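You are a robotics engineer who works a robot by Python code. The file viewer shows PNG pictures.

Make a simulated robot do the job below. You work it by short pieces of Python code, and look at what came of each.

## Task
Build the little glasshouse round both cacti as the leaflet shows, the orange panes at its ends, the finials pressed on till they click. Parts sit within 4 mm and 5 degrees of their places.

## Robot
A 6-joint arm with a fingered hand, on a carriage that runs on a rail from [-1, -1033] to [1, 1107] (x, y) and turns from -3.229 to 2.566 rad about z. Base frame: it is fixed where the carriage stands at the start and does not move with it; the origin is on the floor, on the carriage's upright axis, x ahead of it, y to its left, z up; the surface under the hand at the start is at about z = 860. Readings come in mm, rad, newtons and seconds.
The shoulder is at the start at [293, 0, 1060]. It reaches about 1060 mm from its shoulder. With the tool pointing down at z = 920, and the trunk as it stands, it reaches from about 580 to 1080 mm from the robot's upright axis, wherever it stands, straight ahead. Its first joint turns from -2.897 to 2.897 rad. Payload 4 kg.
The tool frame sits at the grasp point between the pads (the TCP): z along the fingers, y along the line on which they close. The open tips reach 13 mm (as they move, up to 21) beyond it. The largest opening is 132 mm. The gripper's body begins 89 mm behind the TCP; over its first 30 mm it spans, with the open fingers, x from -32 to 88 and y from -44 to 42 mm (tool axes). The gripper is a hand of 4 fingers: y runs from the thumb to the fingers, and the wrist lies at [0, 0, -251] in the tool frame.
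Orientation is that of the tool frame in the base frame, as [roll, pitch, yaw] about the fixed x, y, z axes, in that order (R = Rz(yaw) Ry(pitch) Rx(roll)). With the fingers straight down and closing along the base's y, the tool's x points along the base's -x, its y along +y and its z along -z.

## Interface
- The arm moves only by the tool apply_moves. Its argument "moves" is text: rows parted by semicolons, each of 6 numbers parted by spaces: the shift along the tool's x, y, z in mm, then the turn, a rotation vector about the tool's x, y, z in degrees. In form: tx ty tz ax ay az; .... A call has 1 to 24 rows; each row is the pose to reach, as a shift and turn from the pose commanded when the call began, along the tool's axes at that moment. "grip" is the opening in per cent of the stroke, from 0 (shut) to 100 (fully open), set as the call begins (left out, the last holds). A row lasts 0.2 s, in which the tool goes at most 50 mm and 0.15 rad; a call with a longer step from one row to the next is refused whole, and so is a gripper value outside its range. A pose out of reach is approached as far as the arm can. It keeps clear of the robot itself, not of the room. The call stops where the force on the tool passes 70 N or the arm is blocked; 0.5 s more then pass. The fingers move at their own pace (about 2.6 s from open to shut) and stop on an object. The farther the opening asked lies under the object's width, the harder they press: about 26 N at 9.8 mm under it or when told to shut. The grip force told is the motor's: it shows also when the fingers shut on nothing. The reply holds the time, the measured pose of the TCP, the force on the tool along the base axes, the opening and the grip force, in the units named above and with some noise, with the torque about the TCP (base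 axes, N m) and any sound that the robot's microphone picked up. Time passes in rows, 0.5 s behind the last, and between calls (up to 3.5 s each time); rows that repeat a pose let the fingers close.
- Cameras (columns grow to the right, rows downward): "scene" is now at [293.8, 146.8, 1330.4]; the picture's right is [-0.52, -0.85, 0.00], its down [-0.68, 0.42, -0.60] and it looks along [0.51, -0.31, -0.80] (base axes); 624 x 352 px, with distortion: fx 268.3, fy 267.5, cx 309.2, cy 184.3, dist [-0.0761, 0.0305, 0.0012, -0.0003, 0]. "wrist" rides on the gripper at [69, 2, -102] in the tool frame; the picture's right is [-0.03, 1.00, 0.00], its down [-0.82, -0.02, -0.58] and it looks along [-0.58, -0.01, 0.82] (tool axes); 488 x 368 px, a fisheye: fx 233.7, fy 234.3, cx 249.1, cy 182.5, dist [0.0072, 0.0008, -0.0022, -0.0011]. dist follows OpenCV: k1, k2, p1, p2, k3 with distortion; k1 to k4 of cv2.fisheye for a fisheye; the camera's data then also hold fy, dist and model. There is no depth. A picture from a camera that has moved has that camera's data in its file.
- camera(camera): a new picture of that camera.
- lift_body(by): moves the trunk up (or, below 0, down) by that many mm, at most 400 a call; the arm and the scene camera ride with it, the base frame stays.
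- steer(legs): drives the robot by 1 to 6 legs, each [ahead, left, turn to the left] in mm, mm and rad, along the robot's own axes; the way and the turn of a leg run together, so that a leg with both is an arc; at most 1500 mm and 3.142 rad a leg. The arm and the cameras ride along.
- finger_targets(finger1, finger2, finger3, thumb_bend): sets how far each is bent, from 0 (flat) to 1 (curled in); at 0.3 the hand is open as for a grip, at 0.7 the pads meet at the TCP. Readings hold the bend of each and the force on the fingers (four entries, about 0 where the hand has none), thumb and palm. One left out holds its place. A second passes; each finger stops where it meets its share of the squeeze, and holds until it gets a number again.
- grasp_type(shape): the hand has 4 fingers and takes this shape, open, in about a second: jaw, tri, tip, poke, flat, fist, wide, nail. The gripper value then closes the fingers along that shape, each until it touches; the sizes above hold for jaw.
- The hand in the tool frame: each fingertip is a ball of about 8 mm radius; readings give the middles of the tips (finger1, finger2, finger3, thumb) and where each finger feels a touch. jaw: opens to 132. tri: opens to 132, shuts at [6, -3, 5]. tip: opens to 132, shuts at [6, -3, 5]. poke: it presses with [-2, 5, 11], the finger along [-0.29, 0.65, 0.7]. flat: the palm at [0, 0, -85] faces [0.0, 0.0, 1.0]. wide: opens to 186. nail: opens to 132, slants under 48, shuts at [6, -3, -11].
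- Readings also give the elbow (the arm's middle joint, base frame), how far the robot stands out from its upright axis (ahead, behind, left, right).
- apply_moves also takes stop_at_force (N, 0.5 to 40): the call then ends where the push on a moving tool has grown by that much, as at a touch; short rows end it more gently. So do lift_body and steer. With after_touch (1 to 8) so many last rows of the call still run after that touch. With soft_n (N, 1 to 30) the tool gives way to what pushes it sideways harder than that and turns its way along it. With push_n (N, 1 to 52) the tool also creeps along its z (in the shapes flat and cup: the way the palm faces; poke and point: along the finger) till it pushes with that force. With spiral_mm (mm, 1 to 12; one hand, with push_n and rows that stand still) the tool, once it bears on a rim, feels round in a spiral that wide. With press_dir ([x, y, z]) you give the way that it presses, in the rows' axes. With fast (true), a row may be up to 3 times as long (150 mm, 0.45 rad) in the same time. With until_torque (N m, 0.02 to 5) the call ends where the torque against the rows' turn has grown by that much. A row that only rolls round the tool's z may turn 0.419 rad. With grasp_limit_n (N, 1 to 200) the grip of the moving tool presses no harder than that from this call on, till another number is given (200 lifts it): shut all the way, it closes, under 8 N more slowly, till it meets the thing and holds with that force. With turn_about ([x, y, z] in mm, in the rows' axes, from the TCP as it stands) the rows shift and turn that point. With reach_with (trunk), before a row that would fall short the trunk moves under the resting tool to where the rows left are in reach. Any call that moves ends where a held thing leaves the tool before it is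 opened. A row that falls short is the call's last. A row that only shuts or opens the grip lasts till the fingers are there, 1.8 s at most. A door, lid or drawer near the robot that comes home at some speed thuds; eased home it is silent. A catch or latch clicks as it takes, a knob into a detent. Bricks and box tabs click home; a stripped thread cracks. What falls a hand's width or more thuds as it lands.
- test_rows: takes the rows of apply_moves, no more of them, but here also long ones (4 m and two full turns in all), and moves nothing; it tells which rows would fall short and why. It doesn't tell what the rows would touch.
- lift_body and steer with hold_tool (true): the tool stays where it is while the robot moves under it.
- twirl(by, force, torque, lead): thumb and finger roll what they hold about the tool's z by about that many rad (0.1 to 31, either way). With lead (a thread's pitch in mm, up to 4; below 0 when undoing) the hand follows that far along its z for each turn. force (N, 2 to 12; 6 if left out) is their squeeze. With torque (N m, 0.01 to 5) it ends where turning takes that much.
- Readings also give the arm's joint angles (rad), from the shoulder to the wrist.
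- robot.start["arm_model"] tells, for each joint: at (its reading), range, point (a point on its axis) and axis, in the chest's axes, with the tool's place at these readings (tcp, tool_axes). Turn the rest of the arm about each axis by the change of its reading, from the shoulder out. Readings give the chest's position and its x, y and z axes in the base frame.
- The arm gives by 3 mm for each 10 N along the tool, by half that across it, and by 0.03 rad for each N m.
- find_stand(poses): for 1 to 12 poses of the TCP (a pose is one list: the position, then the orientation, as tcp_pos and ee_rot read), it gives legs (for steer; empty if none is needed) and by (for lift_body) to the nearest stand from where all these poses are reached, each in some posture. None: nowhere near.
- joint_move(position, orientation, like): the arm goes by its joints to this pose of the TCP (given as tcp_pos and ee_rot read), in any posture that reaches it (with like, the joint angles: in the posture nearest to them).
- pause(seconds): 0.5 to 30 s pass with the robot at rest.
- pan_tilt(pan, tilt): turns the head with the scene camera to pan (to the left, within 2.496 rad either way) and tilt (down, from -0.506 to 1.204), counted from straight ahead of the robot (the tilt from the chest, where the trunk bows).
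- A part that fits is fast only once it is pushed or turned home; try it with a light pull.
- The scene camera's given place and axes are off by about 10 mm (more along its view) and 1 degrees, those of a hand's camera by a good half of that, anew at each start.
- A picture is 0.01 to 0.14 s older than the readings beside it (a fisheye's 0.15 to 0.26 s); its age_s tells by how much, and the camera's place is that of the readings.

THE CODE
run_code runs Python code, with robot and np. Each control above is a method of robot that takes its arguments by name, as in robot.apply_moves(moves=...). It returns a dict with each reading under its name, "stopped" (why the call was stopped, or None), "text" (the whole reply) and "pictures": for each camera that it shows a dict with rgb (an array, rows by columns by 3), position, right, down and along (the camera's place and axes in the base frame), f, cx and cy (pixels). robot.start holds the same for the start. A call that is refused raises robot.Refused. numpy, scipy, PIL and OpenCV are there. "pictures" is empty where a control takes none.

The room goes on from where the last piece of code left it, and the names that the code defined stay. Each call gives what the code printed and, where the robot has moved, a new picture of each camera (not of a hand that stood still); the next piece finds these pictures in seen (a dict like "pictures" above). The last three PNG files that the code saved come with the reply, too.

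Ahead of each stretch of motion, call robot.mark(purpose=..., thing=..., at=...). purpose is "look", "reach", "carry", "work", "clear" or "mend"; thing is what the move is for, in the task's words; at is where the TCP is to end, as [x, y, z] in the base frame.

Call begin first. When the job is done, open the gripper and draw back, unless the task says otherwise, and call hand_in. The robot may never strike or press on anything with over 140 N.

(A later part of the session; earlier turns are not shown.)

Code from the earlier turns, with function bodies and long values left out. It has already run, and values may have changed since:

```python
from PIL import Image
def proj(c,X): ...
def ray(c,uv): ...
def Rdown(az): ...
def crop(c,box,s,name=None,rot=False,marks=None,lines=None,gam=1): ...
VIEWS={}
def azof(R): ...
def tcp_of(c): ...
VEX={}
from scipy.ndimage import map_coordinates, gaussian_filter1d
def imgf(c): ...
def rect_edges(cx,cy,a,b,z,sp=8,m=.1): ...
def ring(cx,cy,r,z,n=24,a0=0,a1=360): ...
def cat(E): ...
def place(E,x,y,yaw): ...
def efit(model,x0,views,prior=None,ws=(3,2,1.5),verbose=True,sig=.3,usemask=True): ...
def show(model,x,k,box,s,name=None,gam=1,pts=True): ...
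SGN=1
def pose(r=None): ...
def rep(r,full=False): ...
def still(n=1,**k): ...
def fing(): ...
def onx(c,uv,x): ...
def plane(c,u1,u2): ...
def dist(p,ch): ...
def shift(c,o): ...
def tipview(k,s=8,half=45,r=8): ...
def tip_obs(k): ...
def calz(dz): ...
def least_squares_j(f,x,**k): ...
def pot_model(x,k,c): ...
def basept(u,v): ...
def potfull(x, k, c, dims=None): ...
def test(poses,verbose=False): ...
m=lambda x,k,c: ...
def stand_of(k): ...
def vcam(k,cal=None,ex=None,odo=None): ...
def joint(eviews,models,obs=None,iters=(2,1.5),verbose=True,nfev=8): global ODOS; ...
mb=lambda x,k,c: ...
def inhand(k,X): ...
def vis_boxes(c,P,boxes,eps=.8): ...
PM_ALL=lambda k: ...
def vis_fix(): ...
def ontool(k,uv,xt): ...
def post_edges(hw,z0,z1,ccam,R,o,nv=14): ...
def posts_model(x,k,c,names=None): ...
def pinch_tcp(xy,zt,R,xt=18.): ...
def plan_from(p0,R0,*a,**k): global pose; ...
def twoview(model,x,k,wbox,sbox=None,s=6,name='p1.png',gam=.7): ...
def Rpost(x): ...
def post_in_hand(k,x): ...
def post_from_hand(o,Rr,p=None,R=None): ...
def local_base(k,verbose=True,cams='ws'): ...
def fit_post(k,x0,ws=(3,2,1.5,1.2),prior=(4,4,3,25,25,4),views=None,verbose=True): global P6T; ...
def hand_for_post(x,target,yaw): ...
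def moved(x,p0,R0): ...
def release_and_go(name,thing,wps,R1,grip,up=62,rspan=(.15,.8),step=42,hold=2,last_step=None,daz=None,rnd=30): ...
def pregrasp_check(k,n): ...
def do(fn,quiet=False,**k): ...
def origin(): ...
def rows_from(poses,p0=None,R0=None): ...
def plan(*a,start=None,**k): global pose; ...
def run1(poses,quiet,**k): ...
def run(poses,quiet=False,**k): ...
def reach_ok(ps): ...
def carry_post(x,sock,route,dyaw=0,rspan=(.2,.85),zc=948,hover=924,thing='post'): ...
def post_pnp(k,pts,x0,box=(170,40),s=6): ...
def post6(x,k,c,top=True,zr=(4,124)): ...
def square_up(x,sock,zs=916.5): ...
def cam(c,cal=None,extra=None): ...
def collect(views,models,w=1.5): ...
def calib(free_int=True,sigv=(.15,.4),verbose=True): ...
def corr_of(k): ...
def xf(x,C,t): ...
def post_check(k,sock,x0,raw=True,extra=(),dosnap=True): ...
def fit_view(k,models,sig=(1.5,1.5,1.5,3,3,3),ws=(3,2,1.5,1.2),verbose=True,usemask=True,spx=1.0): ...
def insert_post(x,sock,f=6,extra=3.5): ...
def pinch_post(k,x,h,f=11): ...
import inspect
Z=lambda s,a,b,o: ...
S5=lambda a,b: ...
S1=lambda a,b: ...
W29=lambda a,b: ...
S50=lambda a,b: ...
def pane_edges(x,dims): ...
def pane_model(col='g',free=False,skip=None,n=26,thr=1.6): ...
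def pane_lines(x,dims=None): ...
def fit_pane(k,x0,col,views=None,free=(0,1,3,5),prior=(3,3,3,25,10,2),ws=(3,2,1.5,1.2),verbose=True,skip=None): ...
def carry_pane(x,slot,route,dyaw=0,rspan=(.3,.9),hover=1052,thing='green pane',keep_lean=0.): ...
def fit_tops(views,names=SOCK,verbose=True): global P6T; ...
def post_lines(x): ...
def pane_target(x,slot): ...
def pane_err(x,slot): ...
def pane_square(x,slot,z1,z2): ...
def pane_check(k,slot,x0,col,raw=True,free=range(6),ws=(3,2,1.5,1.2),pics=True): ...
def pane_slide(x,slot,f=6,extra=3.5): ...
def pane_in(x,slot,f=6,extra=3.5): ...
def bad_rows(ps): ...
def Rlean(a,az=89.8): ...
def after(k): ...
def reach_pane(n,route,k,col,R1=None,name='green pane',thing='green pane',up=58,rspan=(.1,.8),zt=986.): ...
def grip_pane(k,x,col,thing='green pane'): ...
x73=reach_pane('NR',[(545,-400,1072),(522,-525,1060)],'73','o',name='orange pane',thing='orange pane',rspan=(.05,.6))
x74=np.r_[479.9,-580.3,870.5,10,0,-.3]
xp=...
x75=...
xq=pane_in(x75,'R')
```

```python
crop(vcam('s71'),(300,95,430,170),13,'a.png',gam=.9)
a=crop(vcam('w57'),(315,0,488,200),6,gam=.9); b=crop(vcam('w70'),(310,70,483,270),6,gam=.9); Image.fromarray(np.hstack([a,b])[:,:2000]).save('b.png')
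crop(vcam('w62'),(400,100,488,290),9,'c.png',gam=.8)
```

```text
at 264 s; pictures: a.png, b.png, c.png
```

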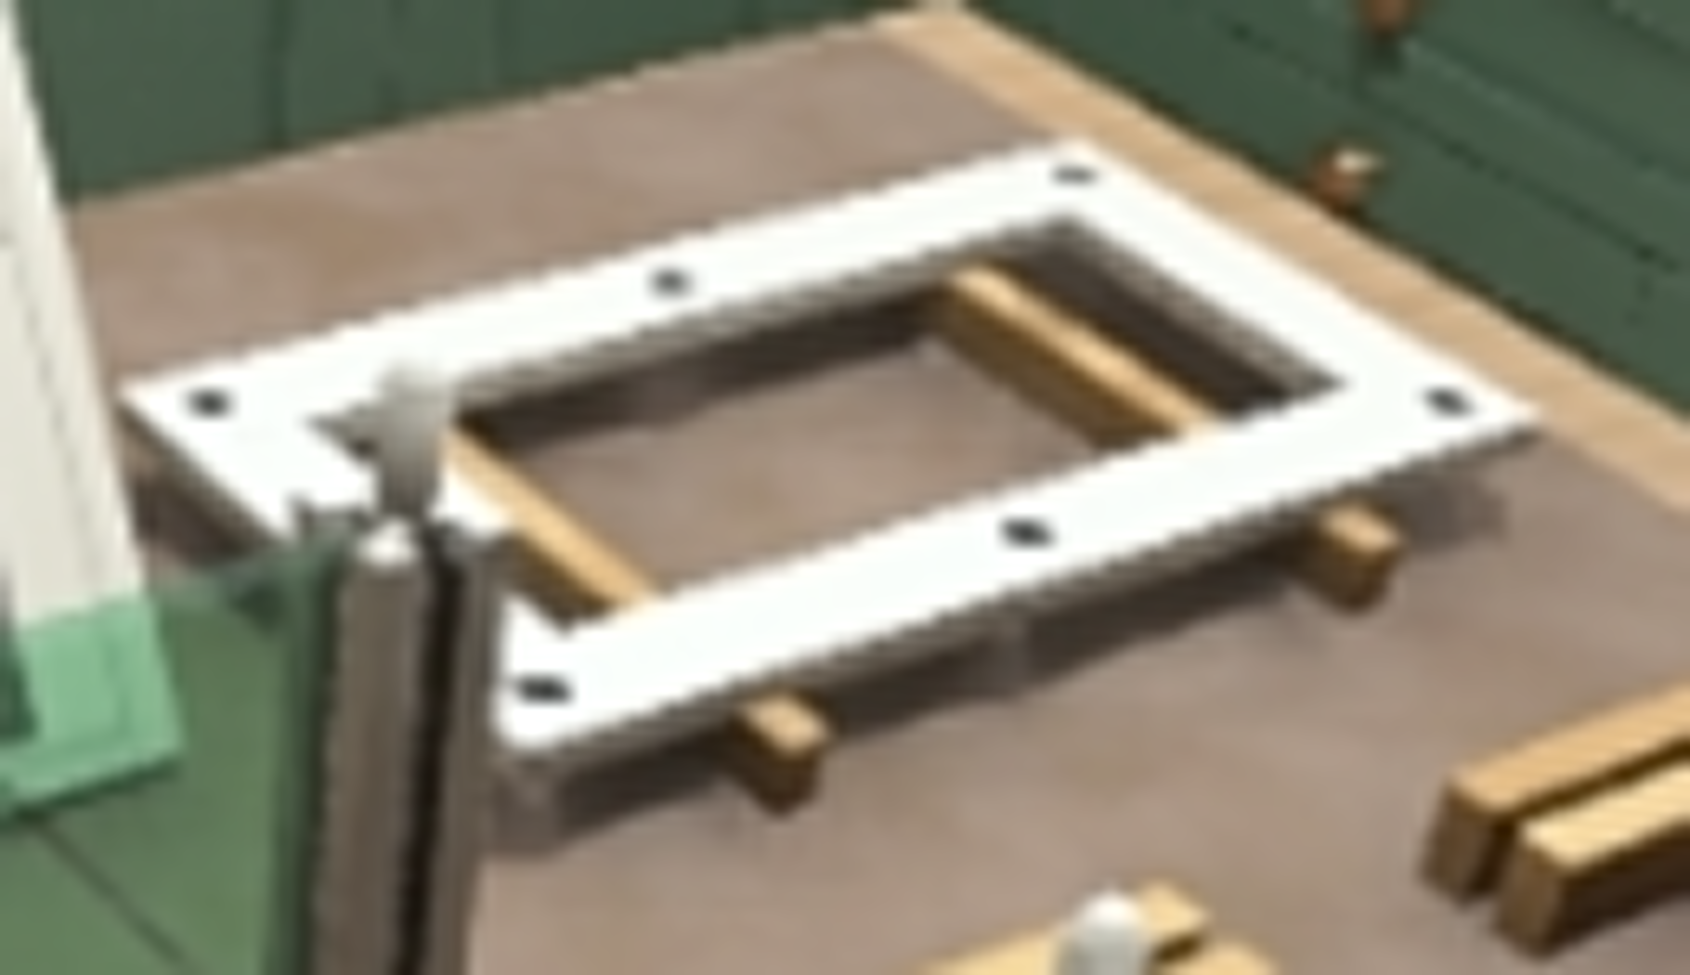

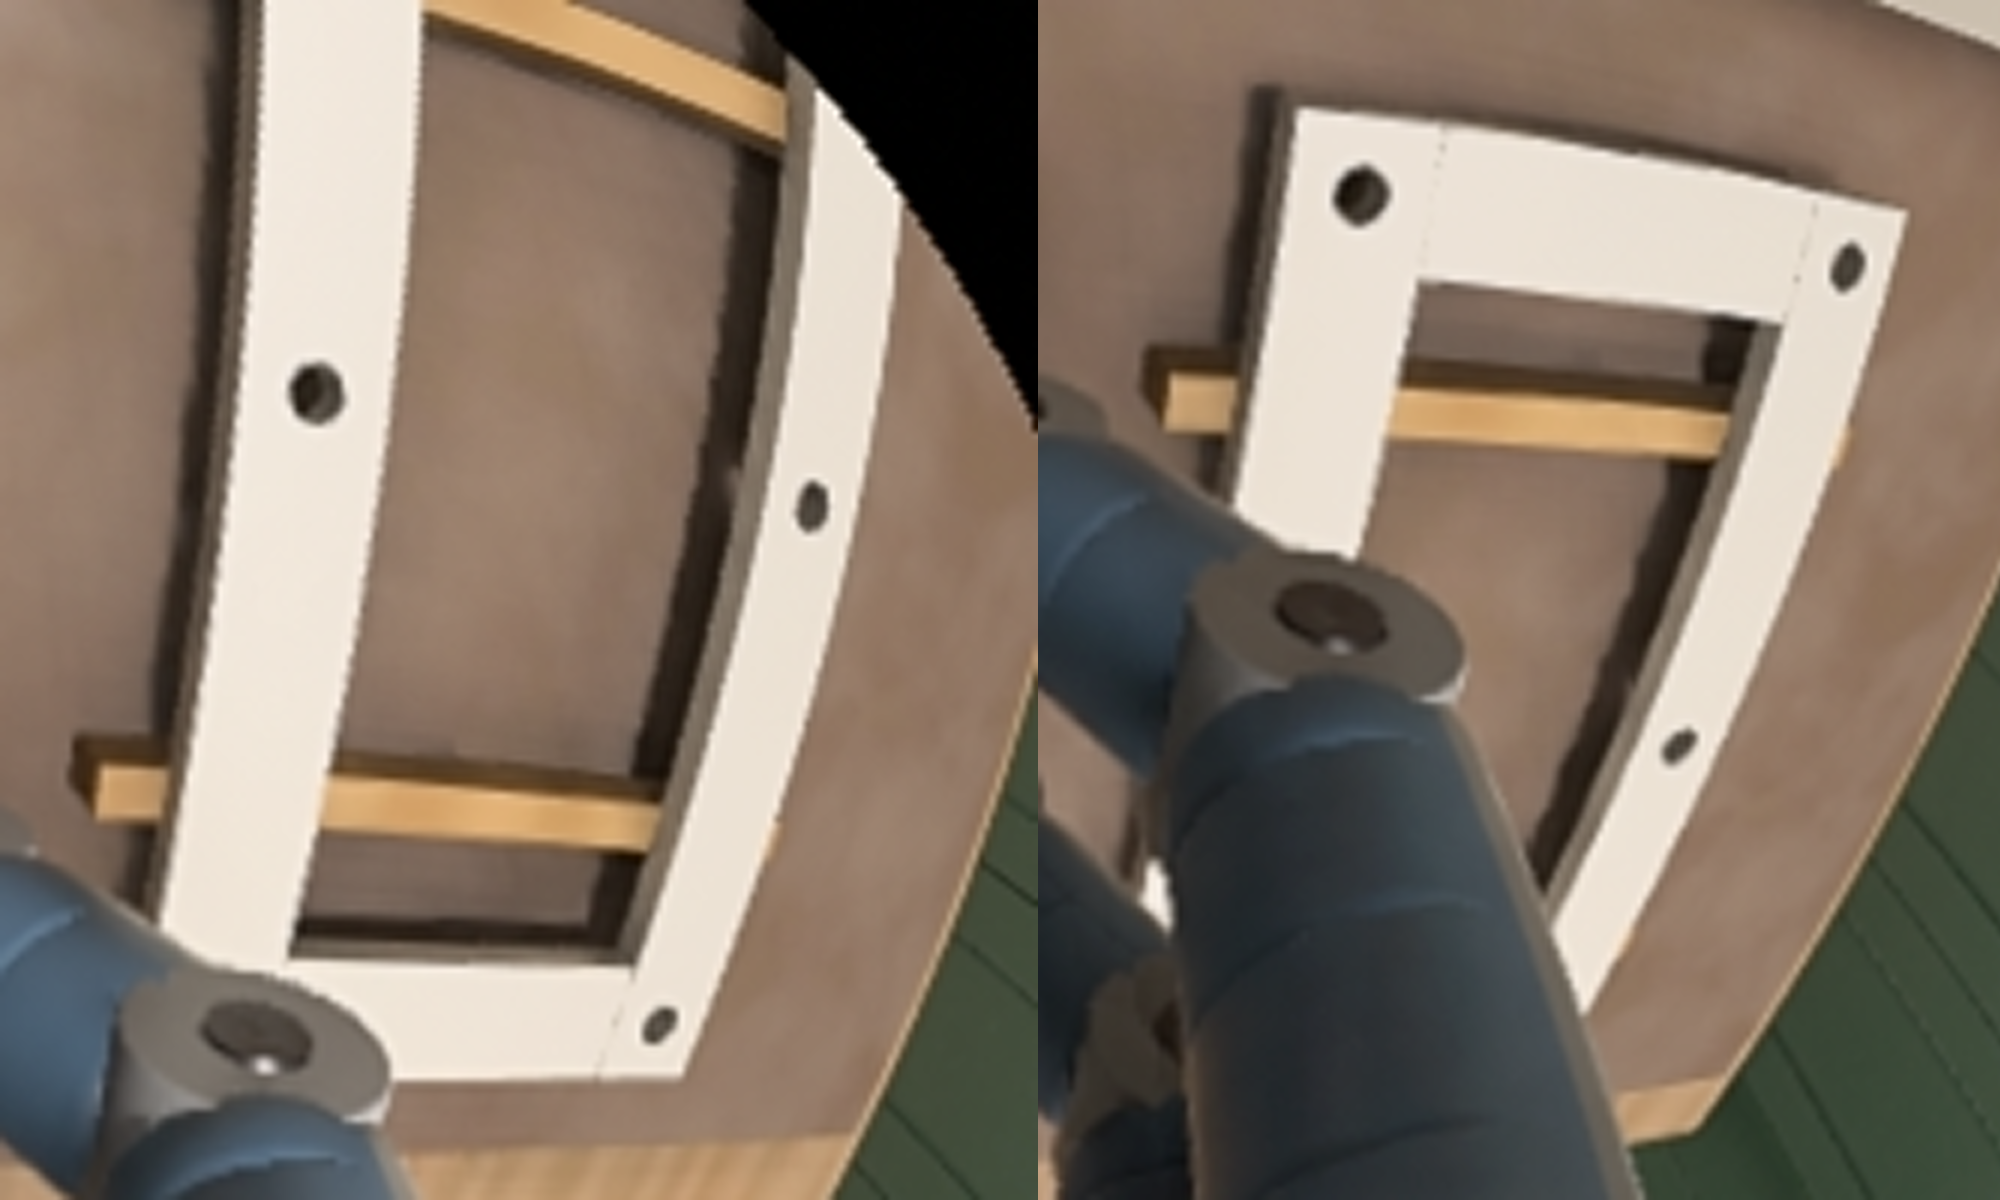

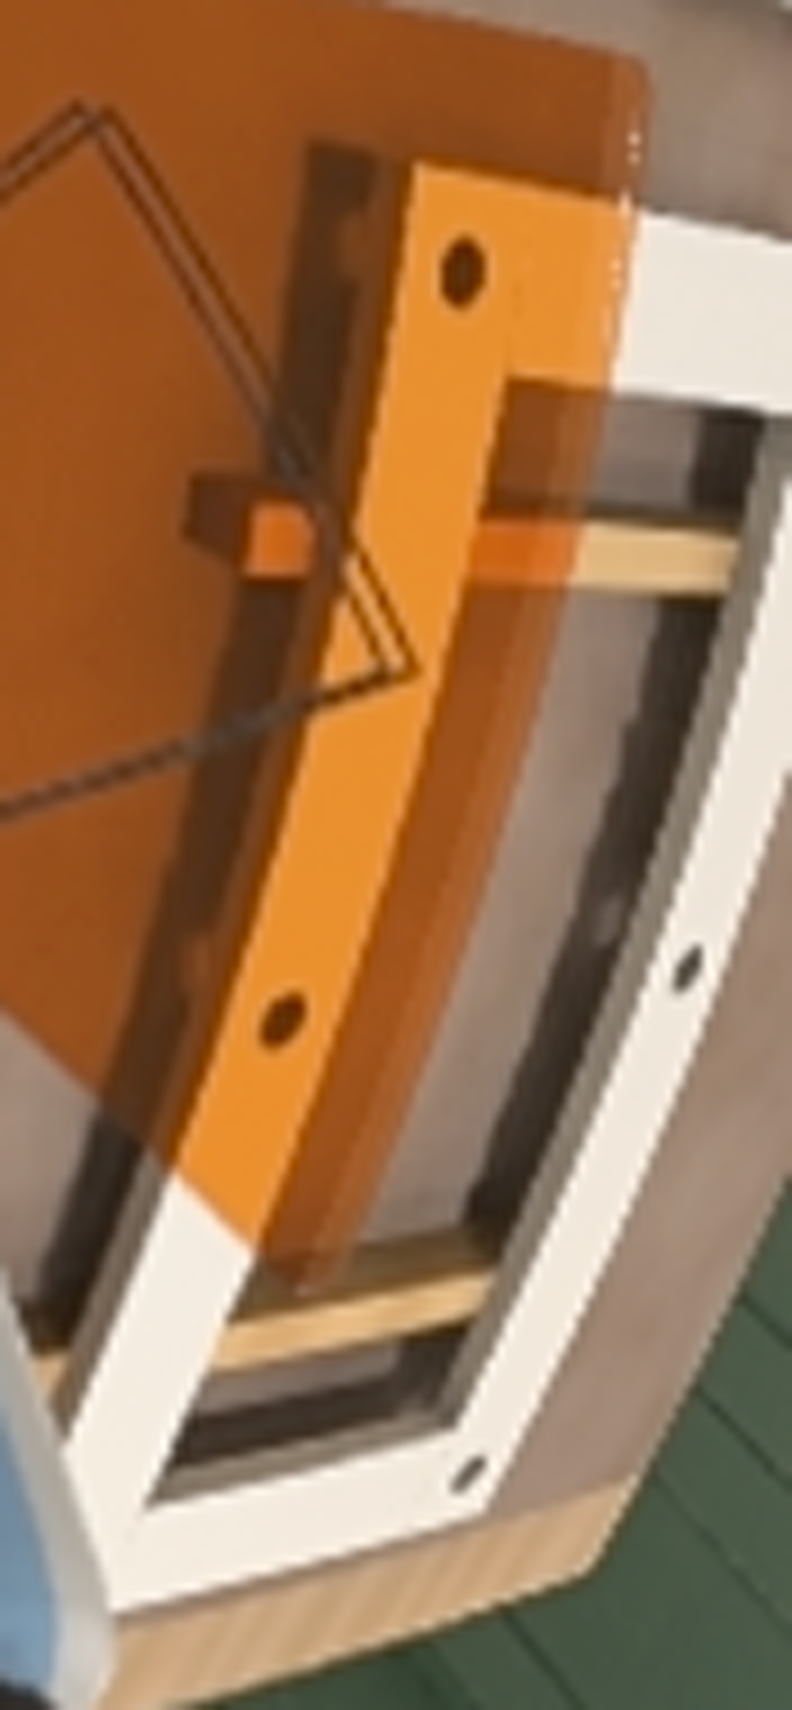

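```python
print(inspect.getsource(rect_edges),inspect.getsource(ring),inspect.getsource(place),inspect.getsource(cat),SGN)
LUM=(.33,.33,.33)
def frame_model(x,k,c,holes=True):
    d=x[6:] if len(x)>6 else FD
    a,b,ia,ib,hx,hy,hr=d[:7]; R=Rpost(x); o=np.array(x[:3]); out=[]
    T=lambda E:(lambda P,D:(P@R.T+o,D@R.T))(*cat(E))
    out.append(T(rect_edges(0,0,a,b,0,(30,16),.04))+(dict(ch=LUM,pol=SGN,thr=8),))
    out.append(T(rect_edges(0,0,ia,ib,0,(24,12),.05))+(dict(ch=LUM,pol=-SGN,thr=8),))
    if holes:
        th=np.linspace(0,2*np.pi,10,endpoint=False); E=[]
        for i in(-1,1):
            for j in(-1,0,1): E.append((np.c_[i*hx+hr*np.cos(th),j*hy+hr*np.sin(th),0*th],np.c_[-np.sin(th),np.cos(th),0*th]))
        out.append(T(E)+(dict(ch=LUM,pol=-SGN,thr=8),))
    return out
x0=np.r_[771,-531,892,0,0,0,68,123,42,97,55,110,4.5]
views=['w57','w70','w69','w56','w65','w73','s71']
for k in views: VEX.setdefault(k,VEX['s50'] if k[0]=='s' else np.zeros(6))
xf0=efit(frame_model,x0,views,prior=[5,5,5,.5,.5,2,4,4,4,4,.3,.3,1],ws=(6,4,3,2,1.5))
a=show(frame_model,xf0,'w57',(315,0,488,200),5); b=show(frame_model,xf0,'w70',(310,70,483,270),5); Image.fromarray(np.hstack([a,b])).save('b.png')
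show(frame_model,xf0,'s71',(300,95,430,170),11,'a.png')
```

```text
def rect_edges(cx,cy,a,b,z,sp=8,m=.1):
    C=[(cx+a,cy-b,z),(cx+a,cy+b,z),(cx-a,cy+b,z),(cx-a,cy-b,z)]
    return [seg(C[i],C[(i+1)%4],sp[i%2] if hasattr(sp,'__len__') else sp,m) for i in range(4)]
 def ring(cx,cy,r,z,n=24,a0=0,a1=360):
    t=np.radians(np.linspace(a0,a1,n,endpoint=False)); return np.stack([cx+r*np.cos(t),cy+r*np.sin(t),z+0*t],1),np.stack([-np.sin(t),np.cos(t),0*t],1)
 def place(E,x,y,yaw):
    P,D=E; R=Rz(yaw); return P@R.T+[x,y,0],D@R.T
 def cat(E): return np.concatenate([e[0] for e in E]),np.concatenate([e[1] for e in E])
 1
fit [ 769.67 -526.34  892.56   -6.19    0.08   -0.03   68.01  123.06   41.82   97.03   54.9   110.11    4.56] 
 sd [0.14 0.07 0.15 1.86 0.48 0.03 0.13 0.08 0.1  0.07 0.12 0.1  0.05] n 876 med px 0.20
at 264 s; pictures: b.png, a.png
```

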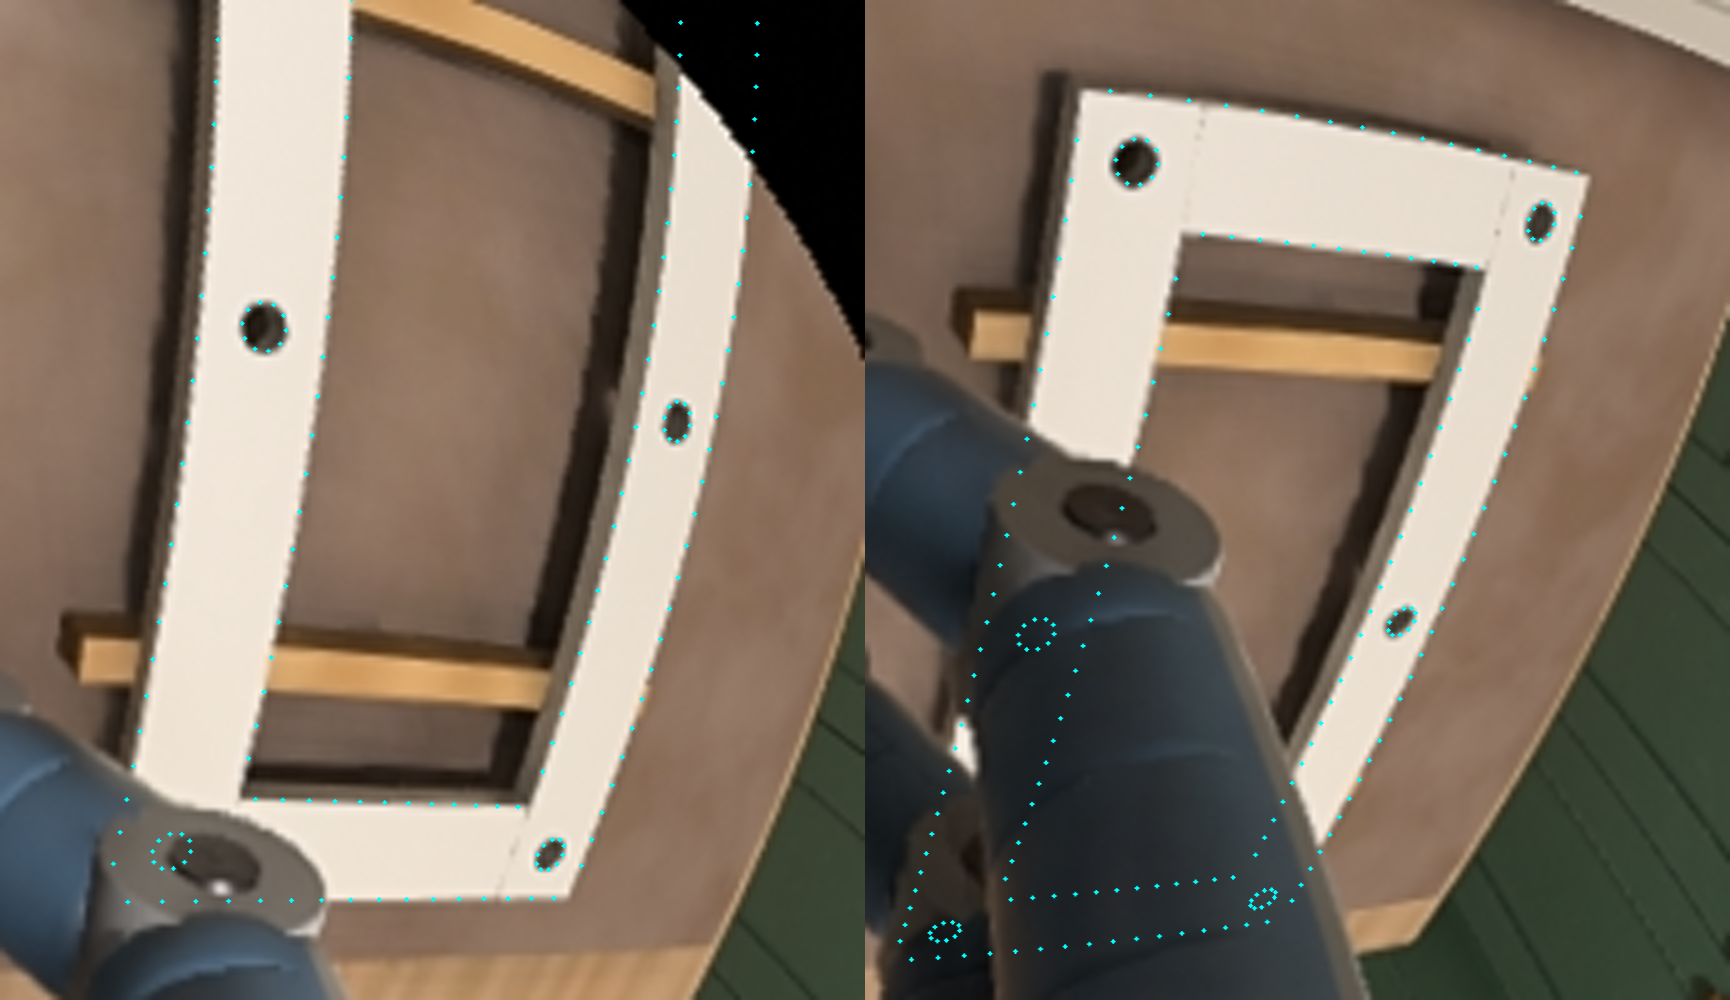

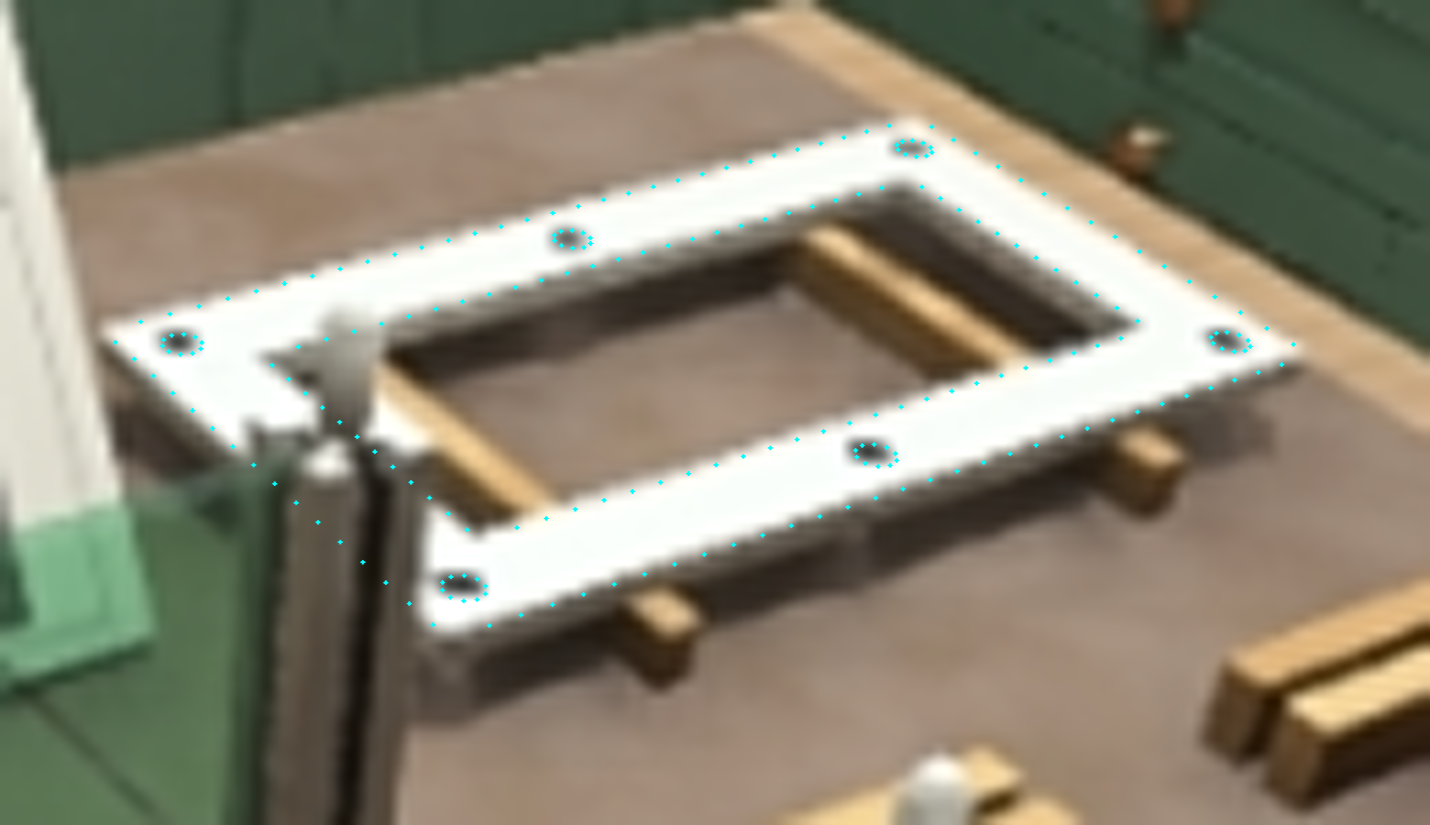

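```python
c=vcam('w57')
im=imgf(c)
for yq in (-500,-526,-560,-590):
    P=np.array([[811.5,yq,zz] for zz in np.arange(896,878,-1.)]); uv=proj(c,P)
    print(yq,[int(map_coordinates(im.mean(2),[[v],[u]],order=1)[0]) for u,v in uv])
for k in VIEWS:
    r=VIEWS[k].get('read')
    if r and k[0]=='s' and r.get('finger_gap',0)>45: print(k,r['finger_gap'],r['fingertips'],r['bend'],r['tcp_pos'],r['shape'])
print(robot.start['text'][:1500])
```

```text
-500 [221, 222, 223, 164, 117, 106, 104, 104, 102, 98, 91, 60, 26, 23, 23, 26, 28, 30]
-526 [222, 221, 218, 172, 116, 108, 103, 102, 102, 103, 96, 87, 83, 77, 65, 54, 45, 40]
-560 [222, 223, 209, 181, 134, 104, 101, 101, 103, 101, 91, 62, 30, 22, 21, 24, 27, 28]
-590 [224, 224, 208, 181, 138, 100, 96, 97, 98, 100, 88, 63, 41, 28, 28, 31, 35, 37]
s0 131.7 [[17.7, 74.1, 5.4], [-17.6, 74.0, 5.2], [-17.2, -73.7, 5.2], [17.6, -73.9, 5.2]] [0.3, 0.3, 0.3, 0.3] [741.8, -101.4, 1119.2] jaw
s1 131.7 [[17.7, 74.1, 5.4], [-17.6, 74.0, 5.2], [-17.2, -73.7, 5.2], [17.6, -73.9, 5.2]] [0.3, 0.3, 0.3, 0.3] [574.6, -95.9, 1141.6] jaw
s2 81.9 [[18.8, 42.0, 5.1], [-17.9, 41.9, 4.9], [-17.8, -42.1, 4.6], [18.0, -50.8, 5.0]] [0.49, 0.49, 0.49, 0.41] [550.1, 10.6, 1177.8] jaw
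s3 87.5 [[18.1, 53.0, 4.7], [-17.6, 53.6, 5.2], [-17.9, -53.2, 5.4], [17.9, -52.2, 5.7]] [0.43, 0.43, 0.43, 0.44] [550.5, 10.0, 1028.3] jaw
s4 73.8 [[17.6, 45.3, 5.5], [-18.1, 44.3, 5.1], [-17.9, -44.9, 5.0], [17.5, -45.1, 4.9]] [0.48, 0.48, 0.48, 0.48] [546.5, 19.6, 897.5] jaw
s5 73.8 [[17.6, 45.3, 5.5], [-18.1, 44.3, 5.1], [-17.9, -44.9, 5.0], [17.5, -45.1, 4.9]] [0.48, 0.48, 0.48, 0.48] [471.8, 50.5, 1060.1] jaw
s6 73.8 [[17.6, 45.3, 5.5], [-18.1, 44.3, 5.1], [-17.9, -44.9, 5.0], [17.5, -45.1, 4.9]] [0.48, 0.48, 0.48, 0.48] [471.8, 50.4, 1060.1] jaw
s7 73.8 [[17.6, 45.3, 5.5], [-18.1, 44.3, 5.1], [-17.9, -44.9, 5.0], [17.5, -45.1, 4.9]] [0.48, 0.48, 0.48, 0.48] [473.0, 48.9, 906.6] jaw
s11 74.2 [[18.6, 44.9, 4.8], [-17.9, 44.8, 5.3], [-18.5, -44.8, 5.1], [19.2, -44.8, 6.8]] [0.48, 0.48, 0.48, 0.48] [539.9, 184.7, 1082.1] jaw
s12 74.2 [[18.6, 44.9, 4.8], [-17.9, 44.8, 5.3], [-18.5, -44.8, 5.1], [19.2, -44.8, 6.8]] [0.48, 0.48, 0.48, 0.48] [539.3, 396.0, 1082.3] jaw
s13 74.2 [[18.6, 44.9, 4.8], [-17.9, 44.8, 5.3], [-18.5, -44.8, 5.1], [19.2, -44.8, 6.8]] [0.48, 0.48, 0.48, 0.48] [536.3, 335.4, 1000.9] jaw
s14 74.2 [[18.6, 44.9, 4.8], [-17.9, 44.8, 5.3], [-18.5, -44.8, 5.1], [19.2, -44.8, 6.8]] [0.48, 0.48, 0.48, 0.48] [538.1, 338.2, 902.5] jaw
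s19 124.5 [[18.2, 73.2, 5.0], [-18.4, 72.9, 4.3], [-18.0, -73.8, 4.5], [18.1, -73.2, 4.8]] [0.3, 0.3, 0.3, 0.33] [541.4, -135.5, 1029.7] tri
time_s: 0.0
tcp_pos: [741.8, -101.4, 1119.2]
ee_rot: [3.141, 0.001, -3.141]
ft_force: [-0.4, 0.3, 0.4]
wrist_torque: [0.04, -0.01, 0.01]
finger_gap: 131.7
finger_force: 0.0
shape: jaw
bend: [0.3, 0.3, 0.3, 0.3]
finger forces: [0.1, 0.0, 0.1, 0.0, 0.0, 0.0]
fingertips: [[17.7, 74.1, 5.4], [-17.6, 74.0, 5.2], [-17.2, -73.7, 5.2], [17.6, -73.9, 5.2]]
joint angles: [0.225, 0.134, 0.0, 1.822, 0.0, 1.185, -1.796]
elbow: [388.6, -21.1, 1475.9]
trunk travel left (down, up): [-375.0, 253.0]
robot x, y, heading: [-4.6, -0.2, 0.004]
stands out: [792.0, 300.0, 1337.0, 1263.0]
chest position: [292.9, 0.1, 1059.2]
chest axes: [[1.0, 0.0, 0.0], [0.0, 1.0, 0.0], [0.0, 0.0, 1.0]]
head pan, tilt: [-0.548, 0.929]
at 264 s; pictures: none, as the robot has not moved
```

```python
a=crop(vcam('s0'),(180,0,480,170),6,'a.png',gam=.7)
crop(vcam('s19'),(260,0,624,300),5,'b.png',gam=.7)
crop(vcam('w19'),(0,0,488,368),3,'c.png',gam=.7)
```

```text
at 264 s; pictures: a.png, b.png, c.png
```

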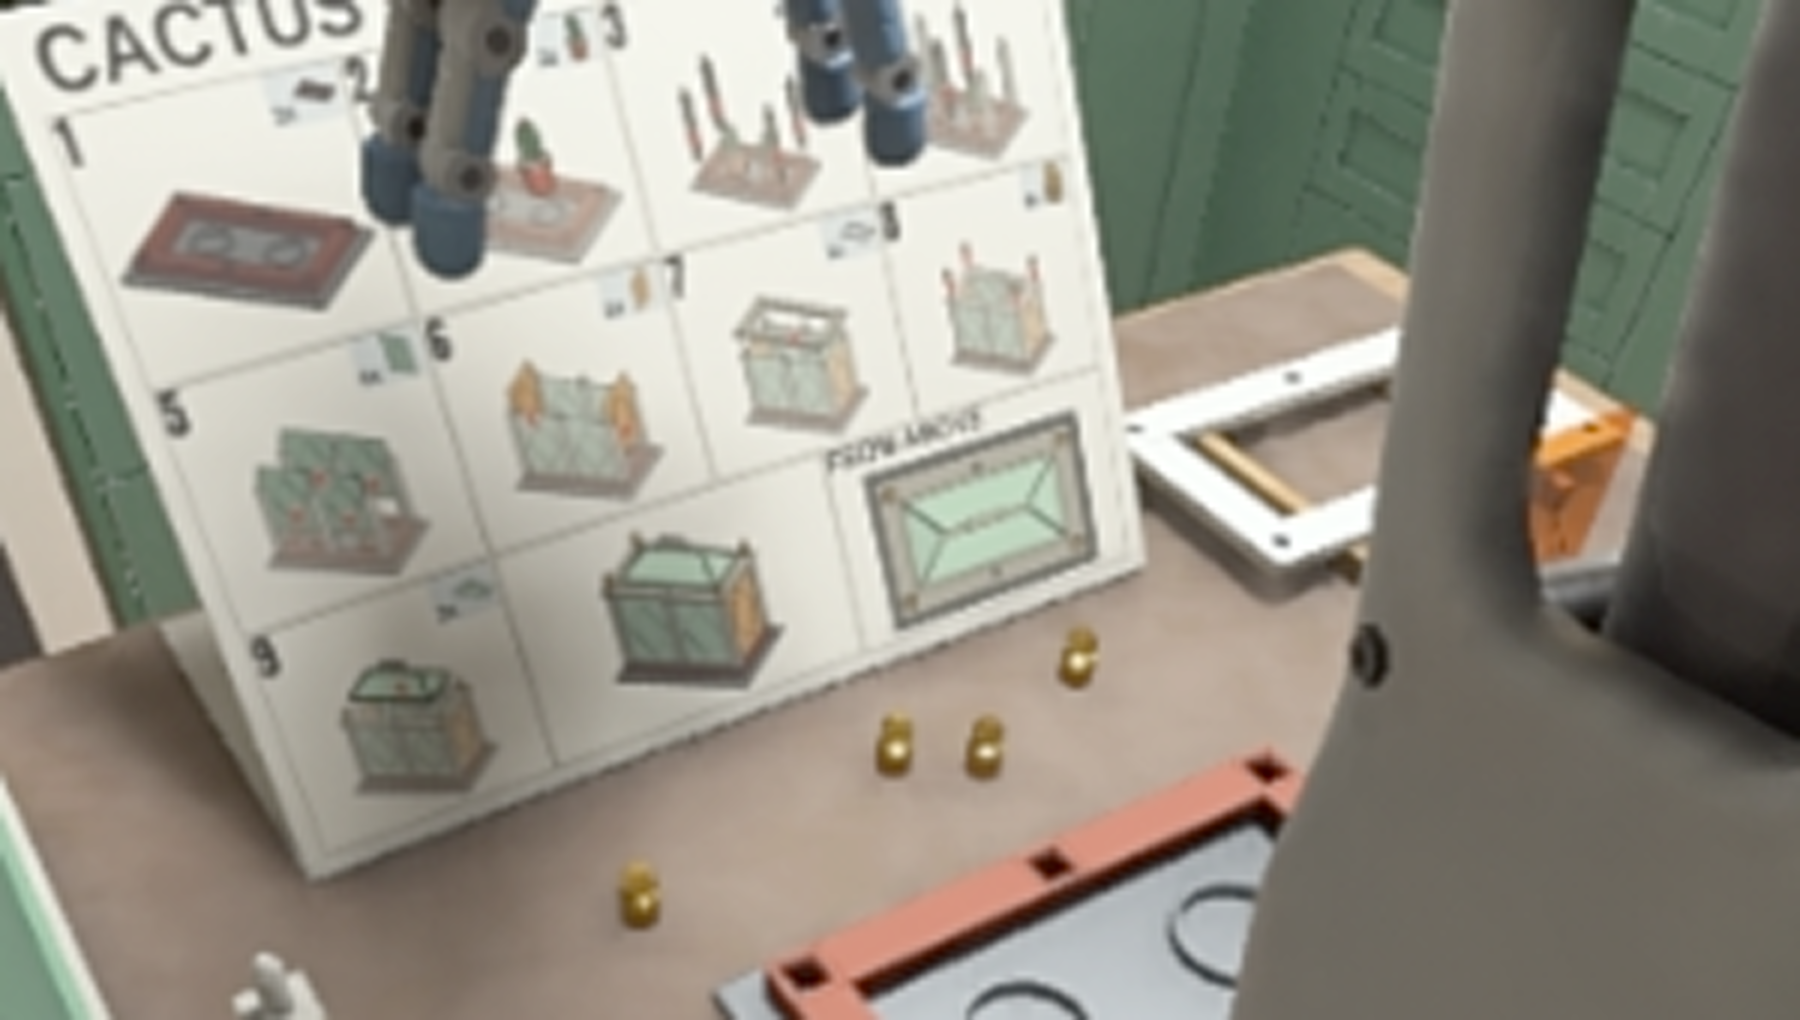

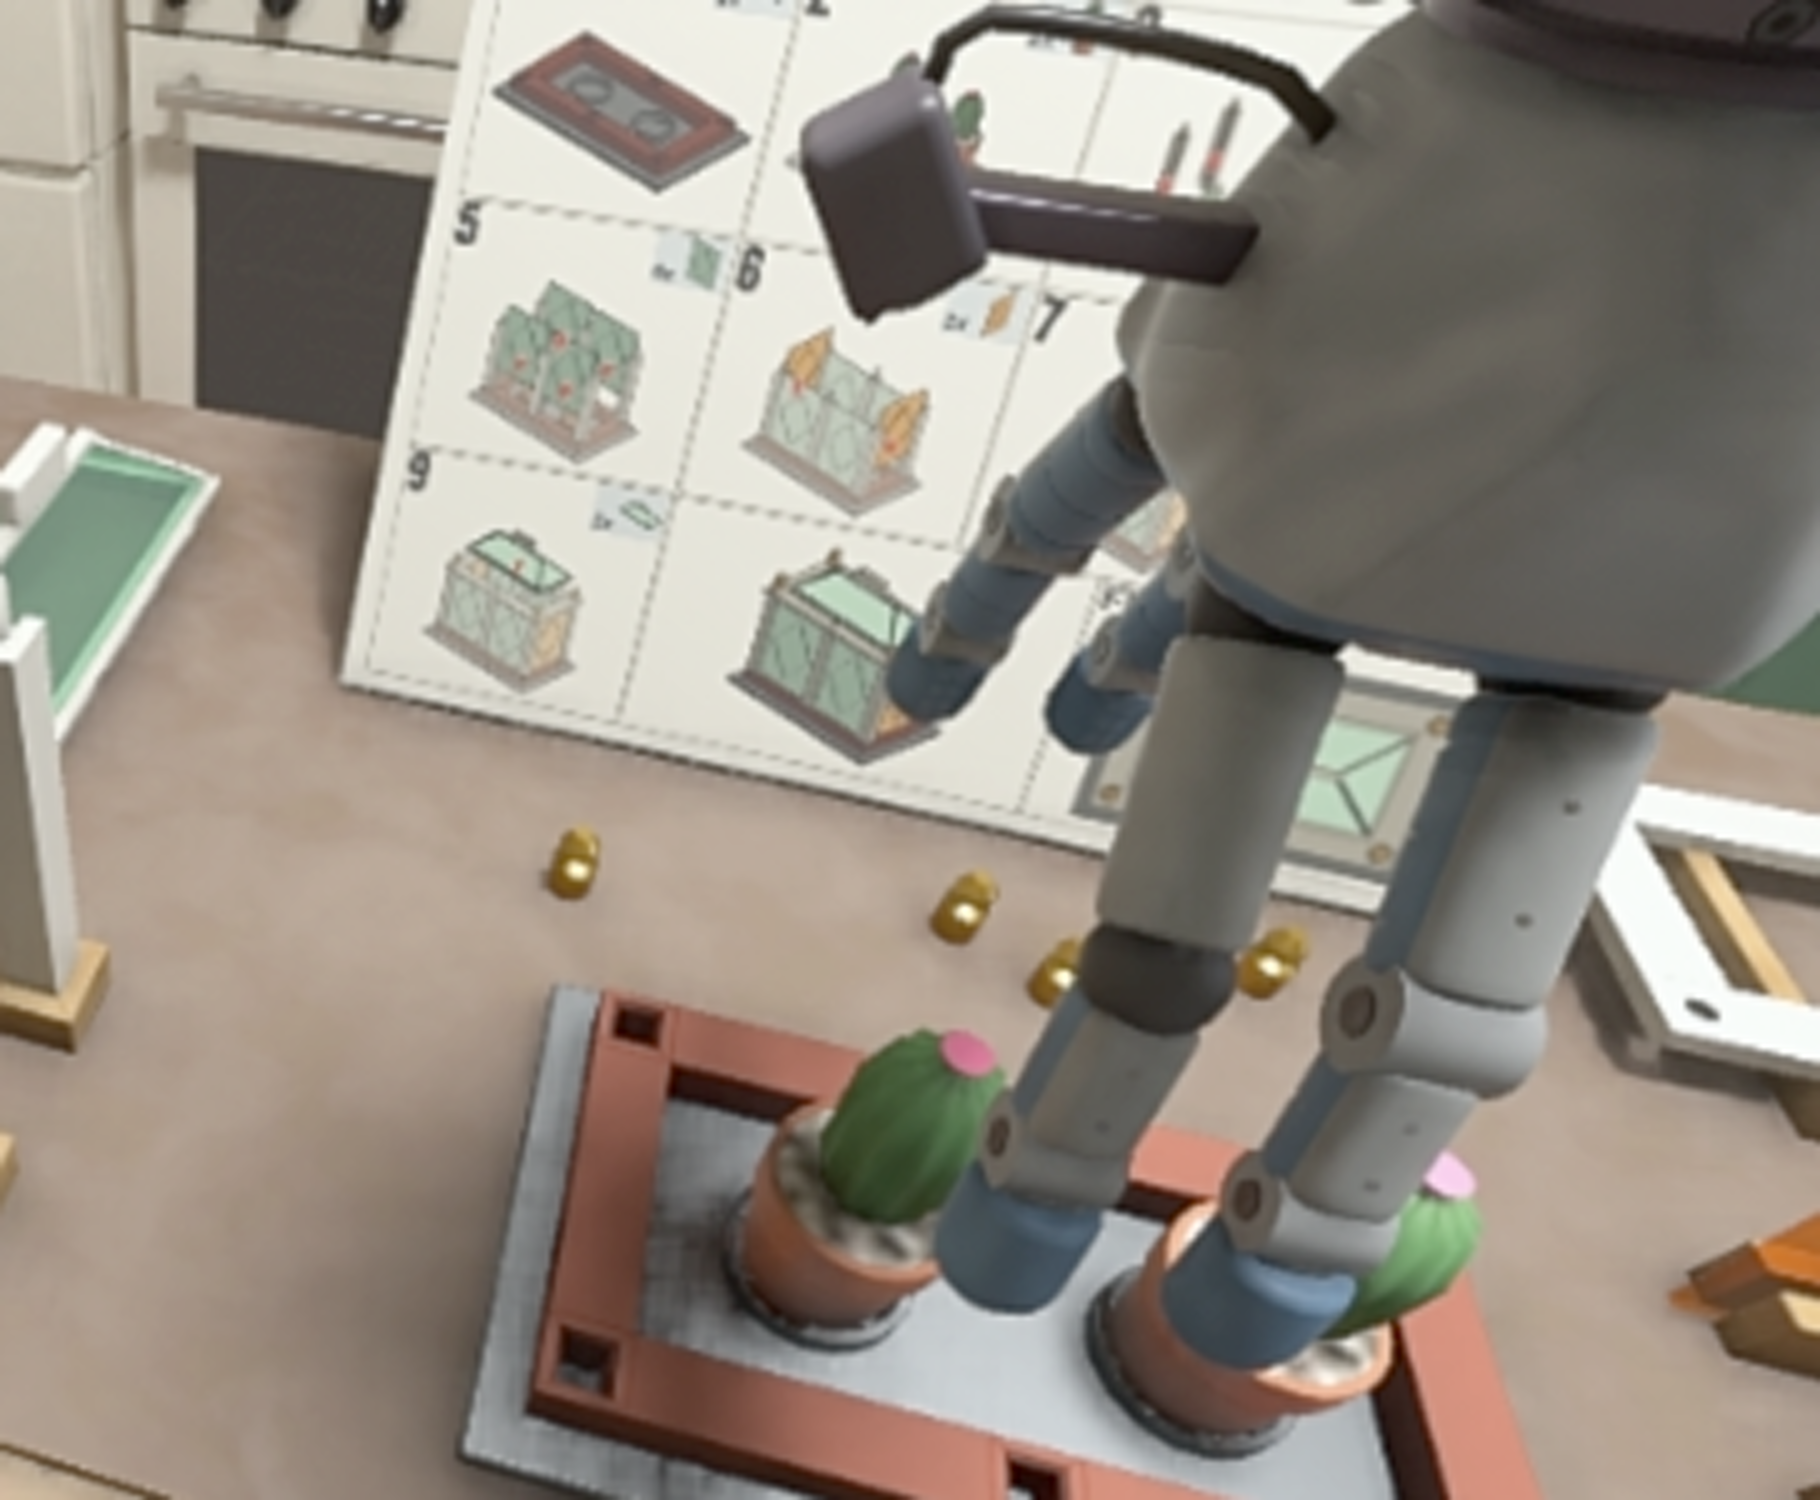

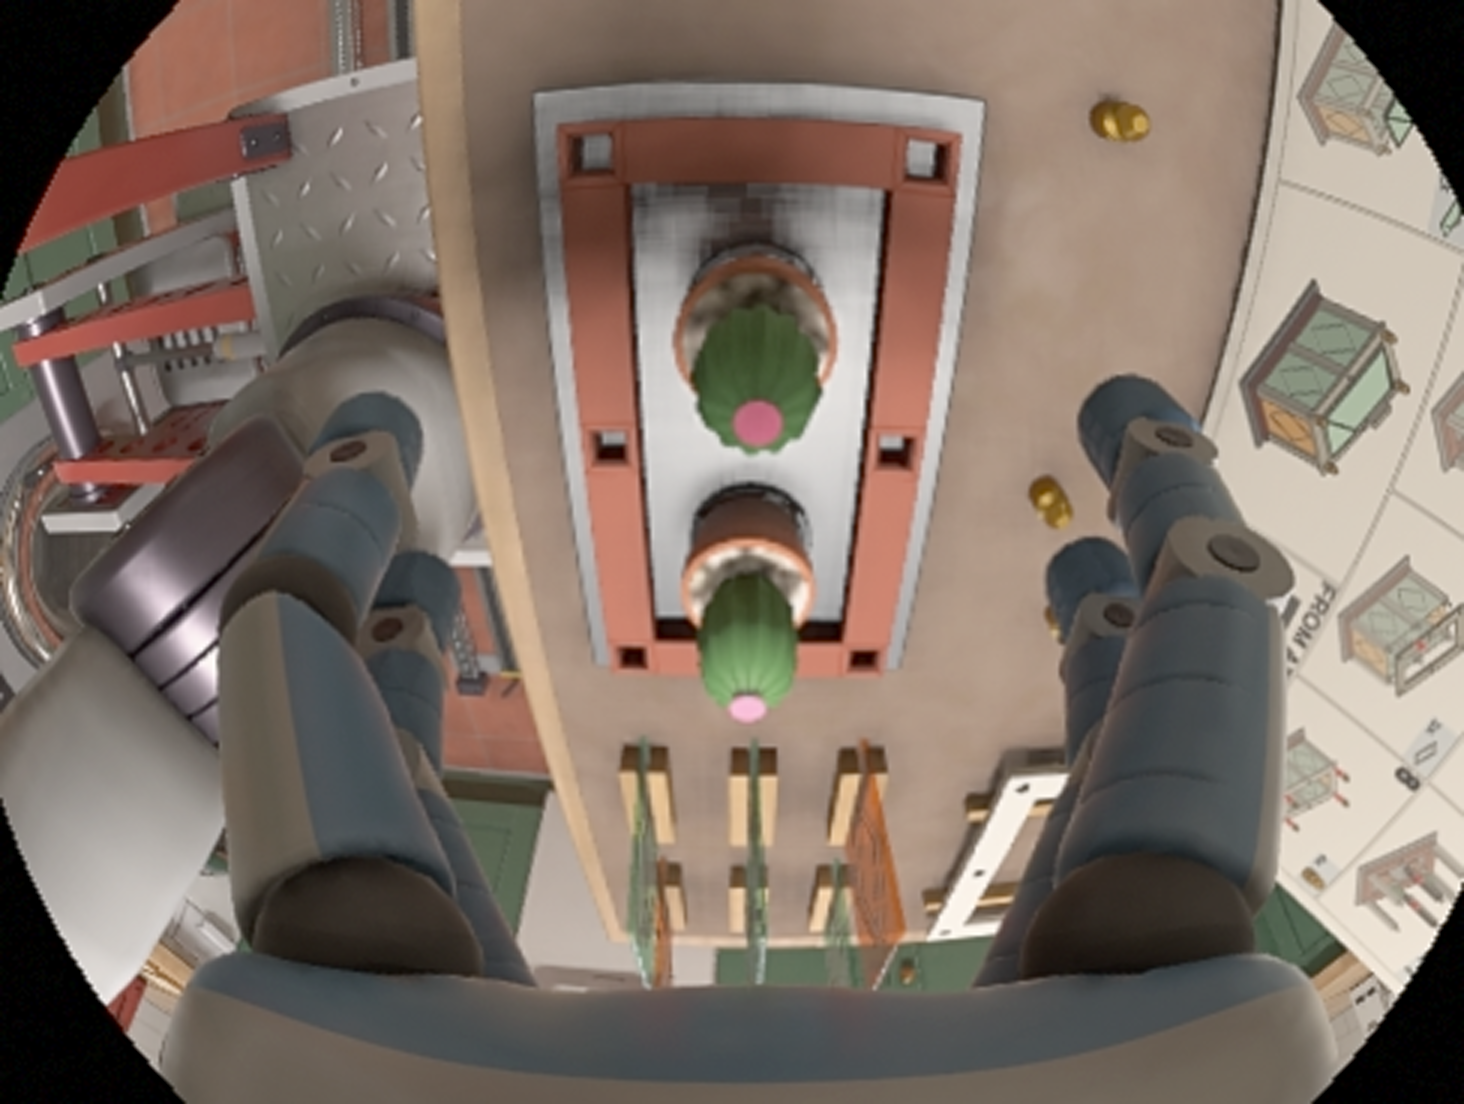

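```python
def jointpos(k,uv,xt):
    c=cam(k); p,R=tcp_of(VIEWS[k]); o=R.T@(c['position']-p); d=R.T@np.ravel(ray(c,np.array(uv,float))); t=(xt-o[0])/d[0]; return (o+t*d).round(1)
for xt in (25,26,27,28):
    print(xt,'open: f1 dip',jointpos('w19',((1178+.5)/3-.5,(437+.5)/3-.5),xt),'pip',jointpos('w19',(1232/3,550/3),xt+1),'th dip',jointpos('w19',(348/3,451/3),xt),'f2 dip',jointpos('w19',(1117/3,614/3),xt-36))
print(VIEWS['w19']['read']['fingertips'])
for xt in (26,27): print('28%',jointpos('w51',(150+945/5,20+598/5),xt),jointpos('w51',(150+883/5,20+908/5),xt-36),VIEWS['w51']['read']['fingertips'])
```

```text
25 open: f1 dip [ 25.   72.2 -10.8] pip [ 26.   60.5 -45.1] th dip [ 25.  -66.3 -11.5] f2 dip [-11.   69.3 -13.9]
26 open: f1 dip [ 26.   70.6 -12.9] pip [ 27.   59.1 -46.4] th dip [ 26.  -64.8 -13.6] f2 dip [-10.   68.5 -15. ]
27 open: f1 dip [ 27.  69. -15.] pip [ 28.   57.7 -47.8] th dip [ 27.  -63.3 -15.6] f2 dip [ -9.   67.6 -16.1]
28 open: f1 dip [ 28.   67.4 -17.2] pip [ 29.   56.4 -49.2] th dip [ 28.  -61.8 -17.7] f2 dip [ -8.   66.8 -17.3]
[[18.2, 73.2, 5.0], [-18.4, 72.9, 4.3], [-18.0, -73.8, 4.5], [18.1, -73.2, 4.8]]
28% [26.  42.3 -8.8] [-10.   41.5 -10.7] [[17.5, 27.3, 4.8], [-17.2, 27.7, 6.1], [-18.2, -26.5, 5.4], [19.0, -25.6, 5.4]]
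28% [ 27.   41.3 -11. ] [ -9.   41.  -11.8] [[17.5, 27.3, 4.8], [-17.2, 27.7, 6.1], [-18.2, -26.5, 5.4], [19.0, -25.6, 5.4]]
at 264 s; pictures: none, as the robot has not moved
```

```python
FD=np.array([68.,123.,42.,97.,55.,110.,4.6]); XF=np.r_[769.7,-526.3,892.5,0,0,0.]
R1=Rdown(90); t=np.r_[XF[:2],892.]; p,R=pose()
wps=[p+[0,0,62],np.array([655.,-465,1045]),np.r_[t[:2],955],t]
ps=plan(wps,R1,step=38,astep=.145,rnd=[18,60,35],rspan=(.14,.75),hold=2)
print(len(ps),[(q.round().tolist(),round(azof(Rq))) for q,Rq in ps])
if reach_ok(ps):
    robot.mark(purpose='clear',thing='orange pane',at=list(p+[0,0,62]))
    do(robot.grasp_type,shape='wide'); fing()
```

```text
19 [([542.0, -296.0, 1035.0], 0), ([545.0, -301.0, 1071.0], 0), ([560.0, -324.0, 1070.0], 7), ([575.0, -345.0, 1066.0], 15), ([589.0, -367.0, 1062.0], 23), ([603.0, -388.0, 1059.0], 31), ([618.0, -409.0, 1055.0], 39), ([632.0, -430.0, 1050.0], 47), ([649.0, -449.0, 1043.0], 56), ([666.0, -466.0, 1034.0], 64), ([684.0, -480.0, 1022.0], 72), ([703.0, -491.0, 1007.0], 80), ([722.0, -501.0, 992.0], 88), ([747.0, -514.0, 973.0], 90), ([767.0, -525.0, 944.0], 90), ([770.0, -526.0, 907.0], 90), ([770.0, -526.0, 892.0], 90), ([770.0, -526.0, 892.0], 90), ([770.0, -526.0, 892.0], 90)]
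t 264.4 tcp [ 541.73 -295.96 1011.82] az 0.10 tilt [15.9, -12.1] F [-0.3, 0.0, 0.4] T [-0.02, -0.02, -0.01] gap 143.2 gf 0.0 stop None
   tips [[17.5, 98.7, -9.8], [-17.2, 96.5, -9.5], [-18.1, -98.6, -9.0], [19.0, -92.0, -7.1]] ff [0.1, 0.0, 0.0, 0.0, 0.0, 0.0] bend [0.07, 0.07, 0.07, 0.35]
at 265 s; pictures: scene, wrist
```

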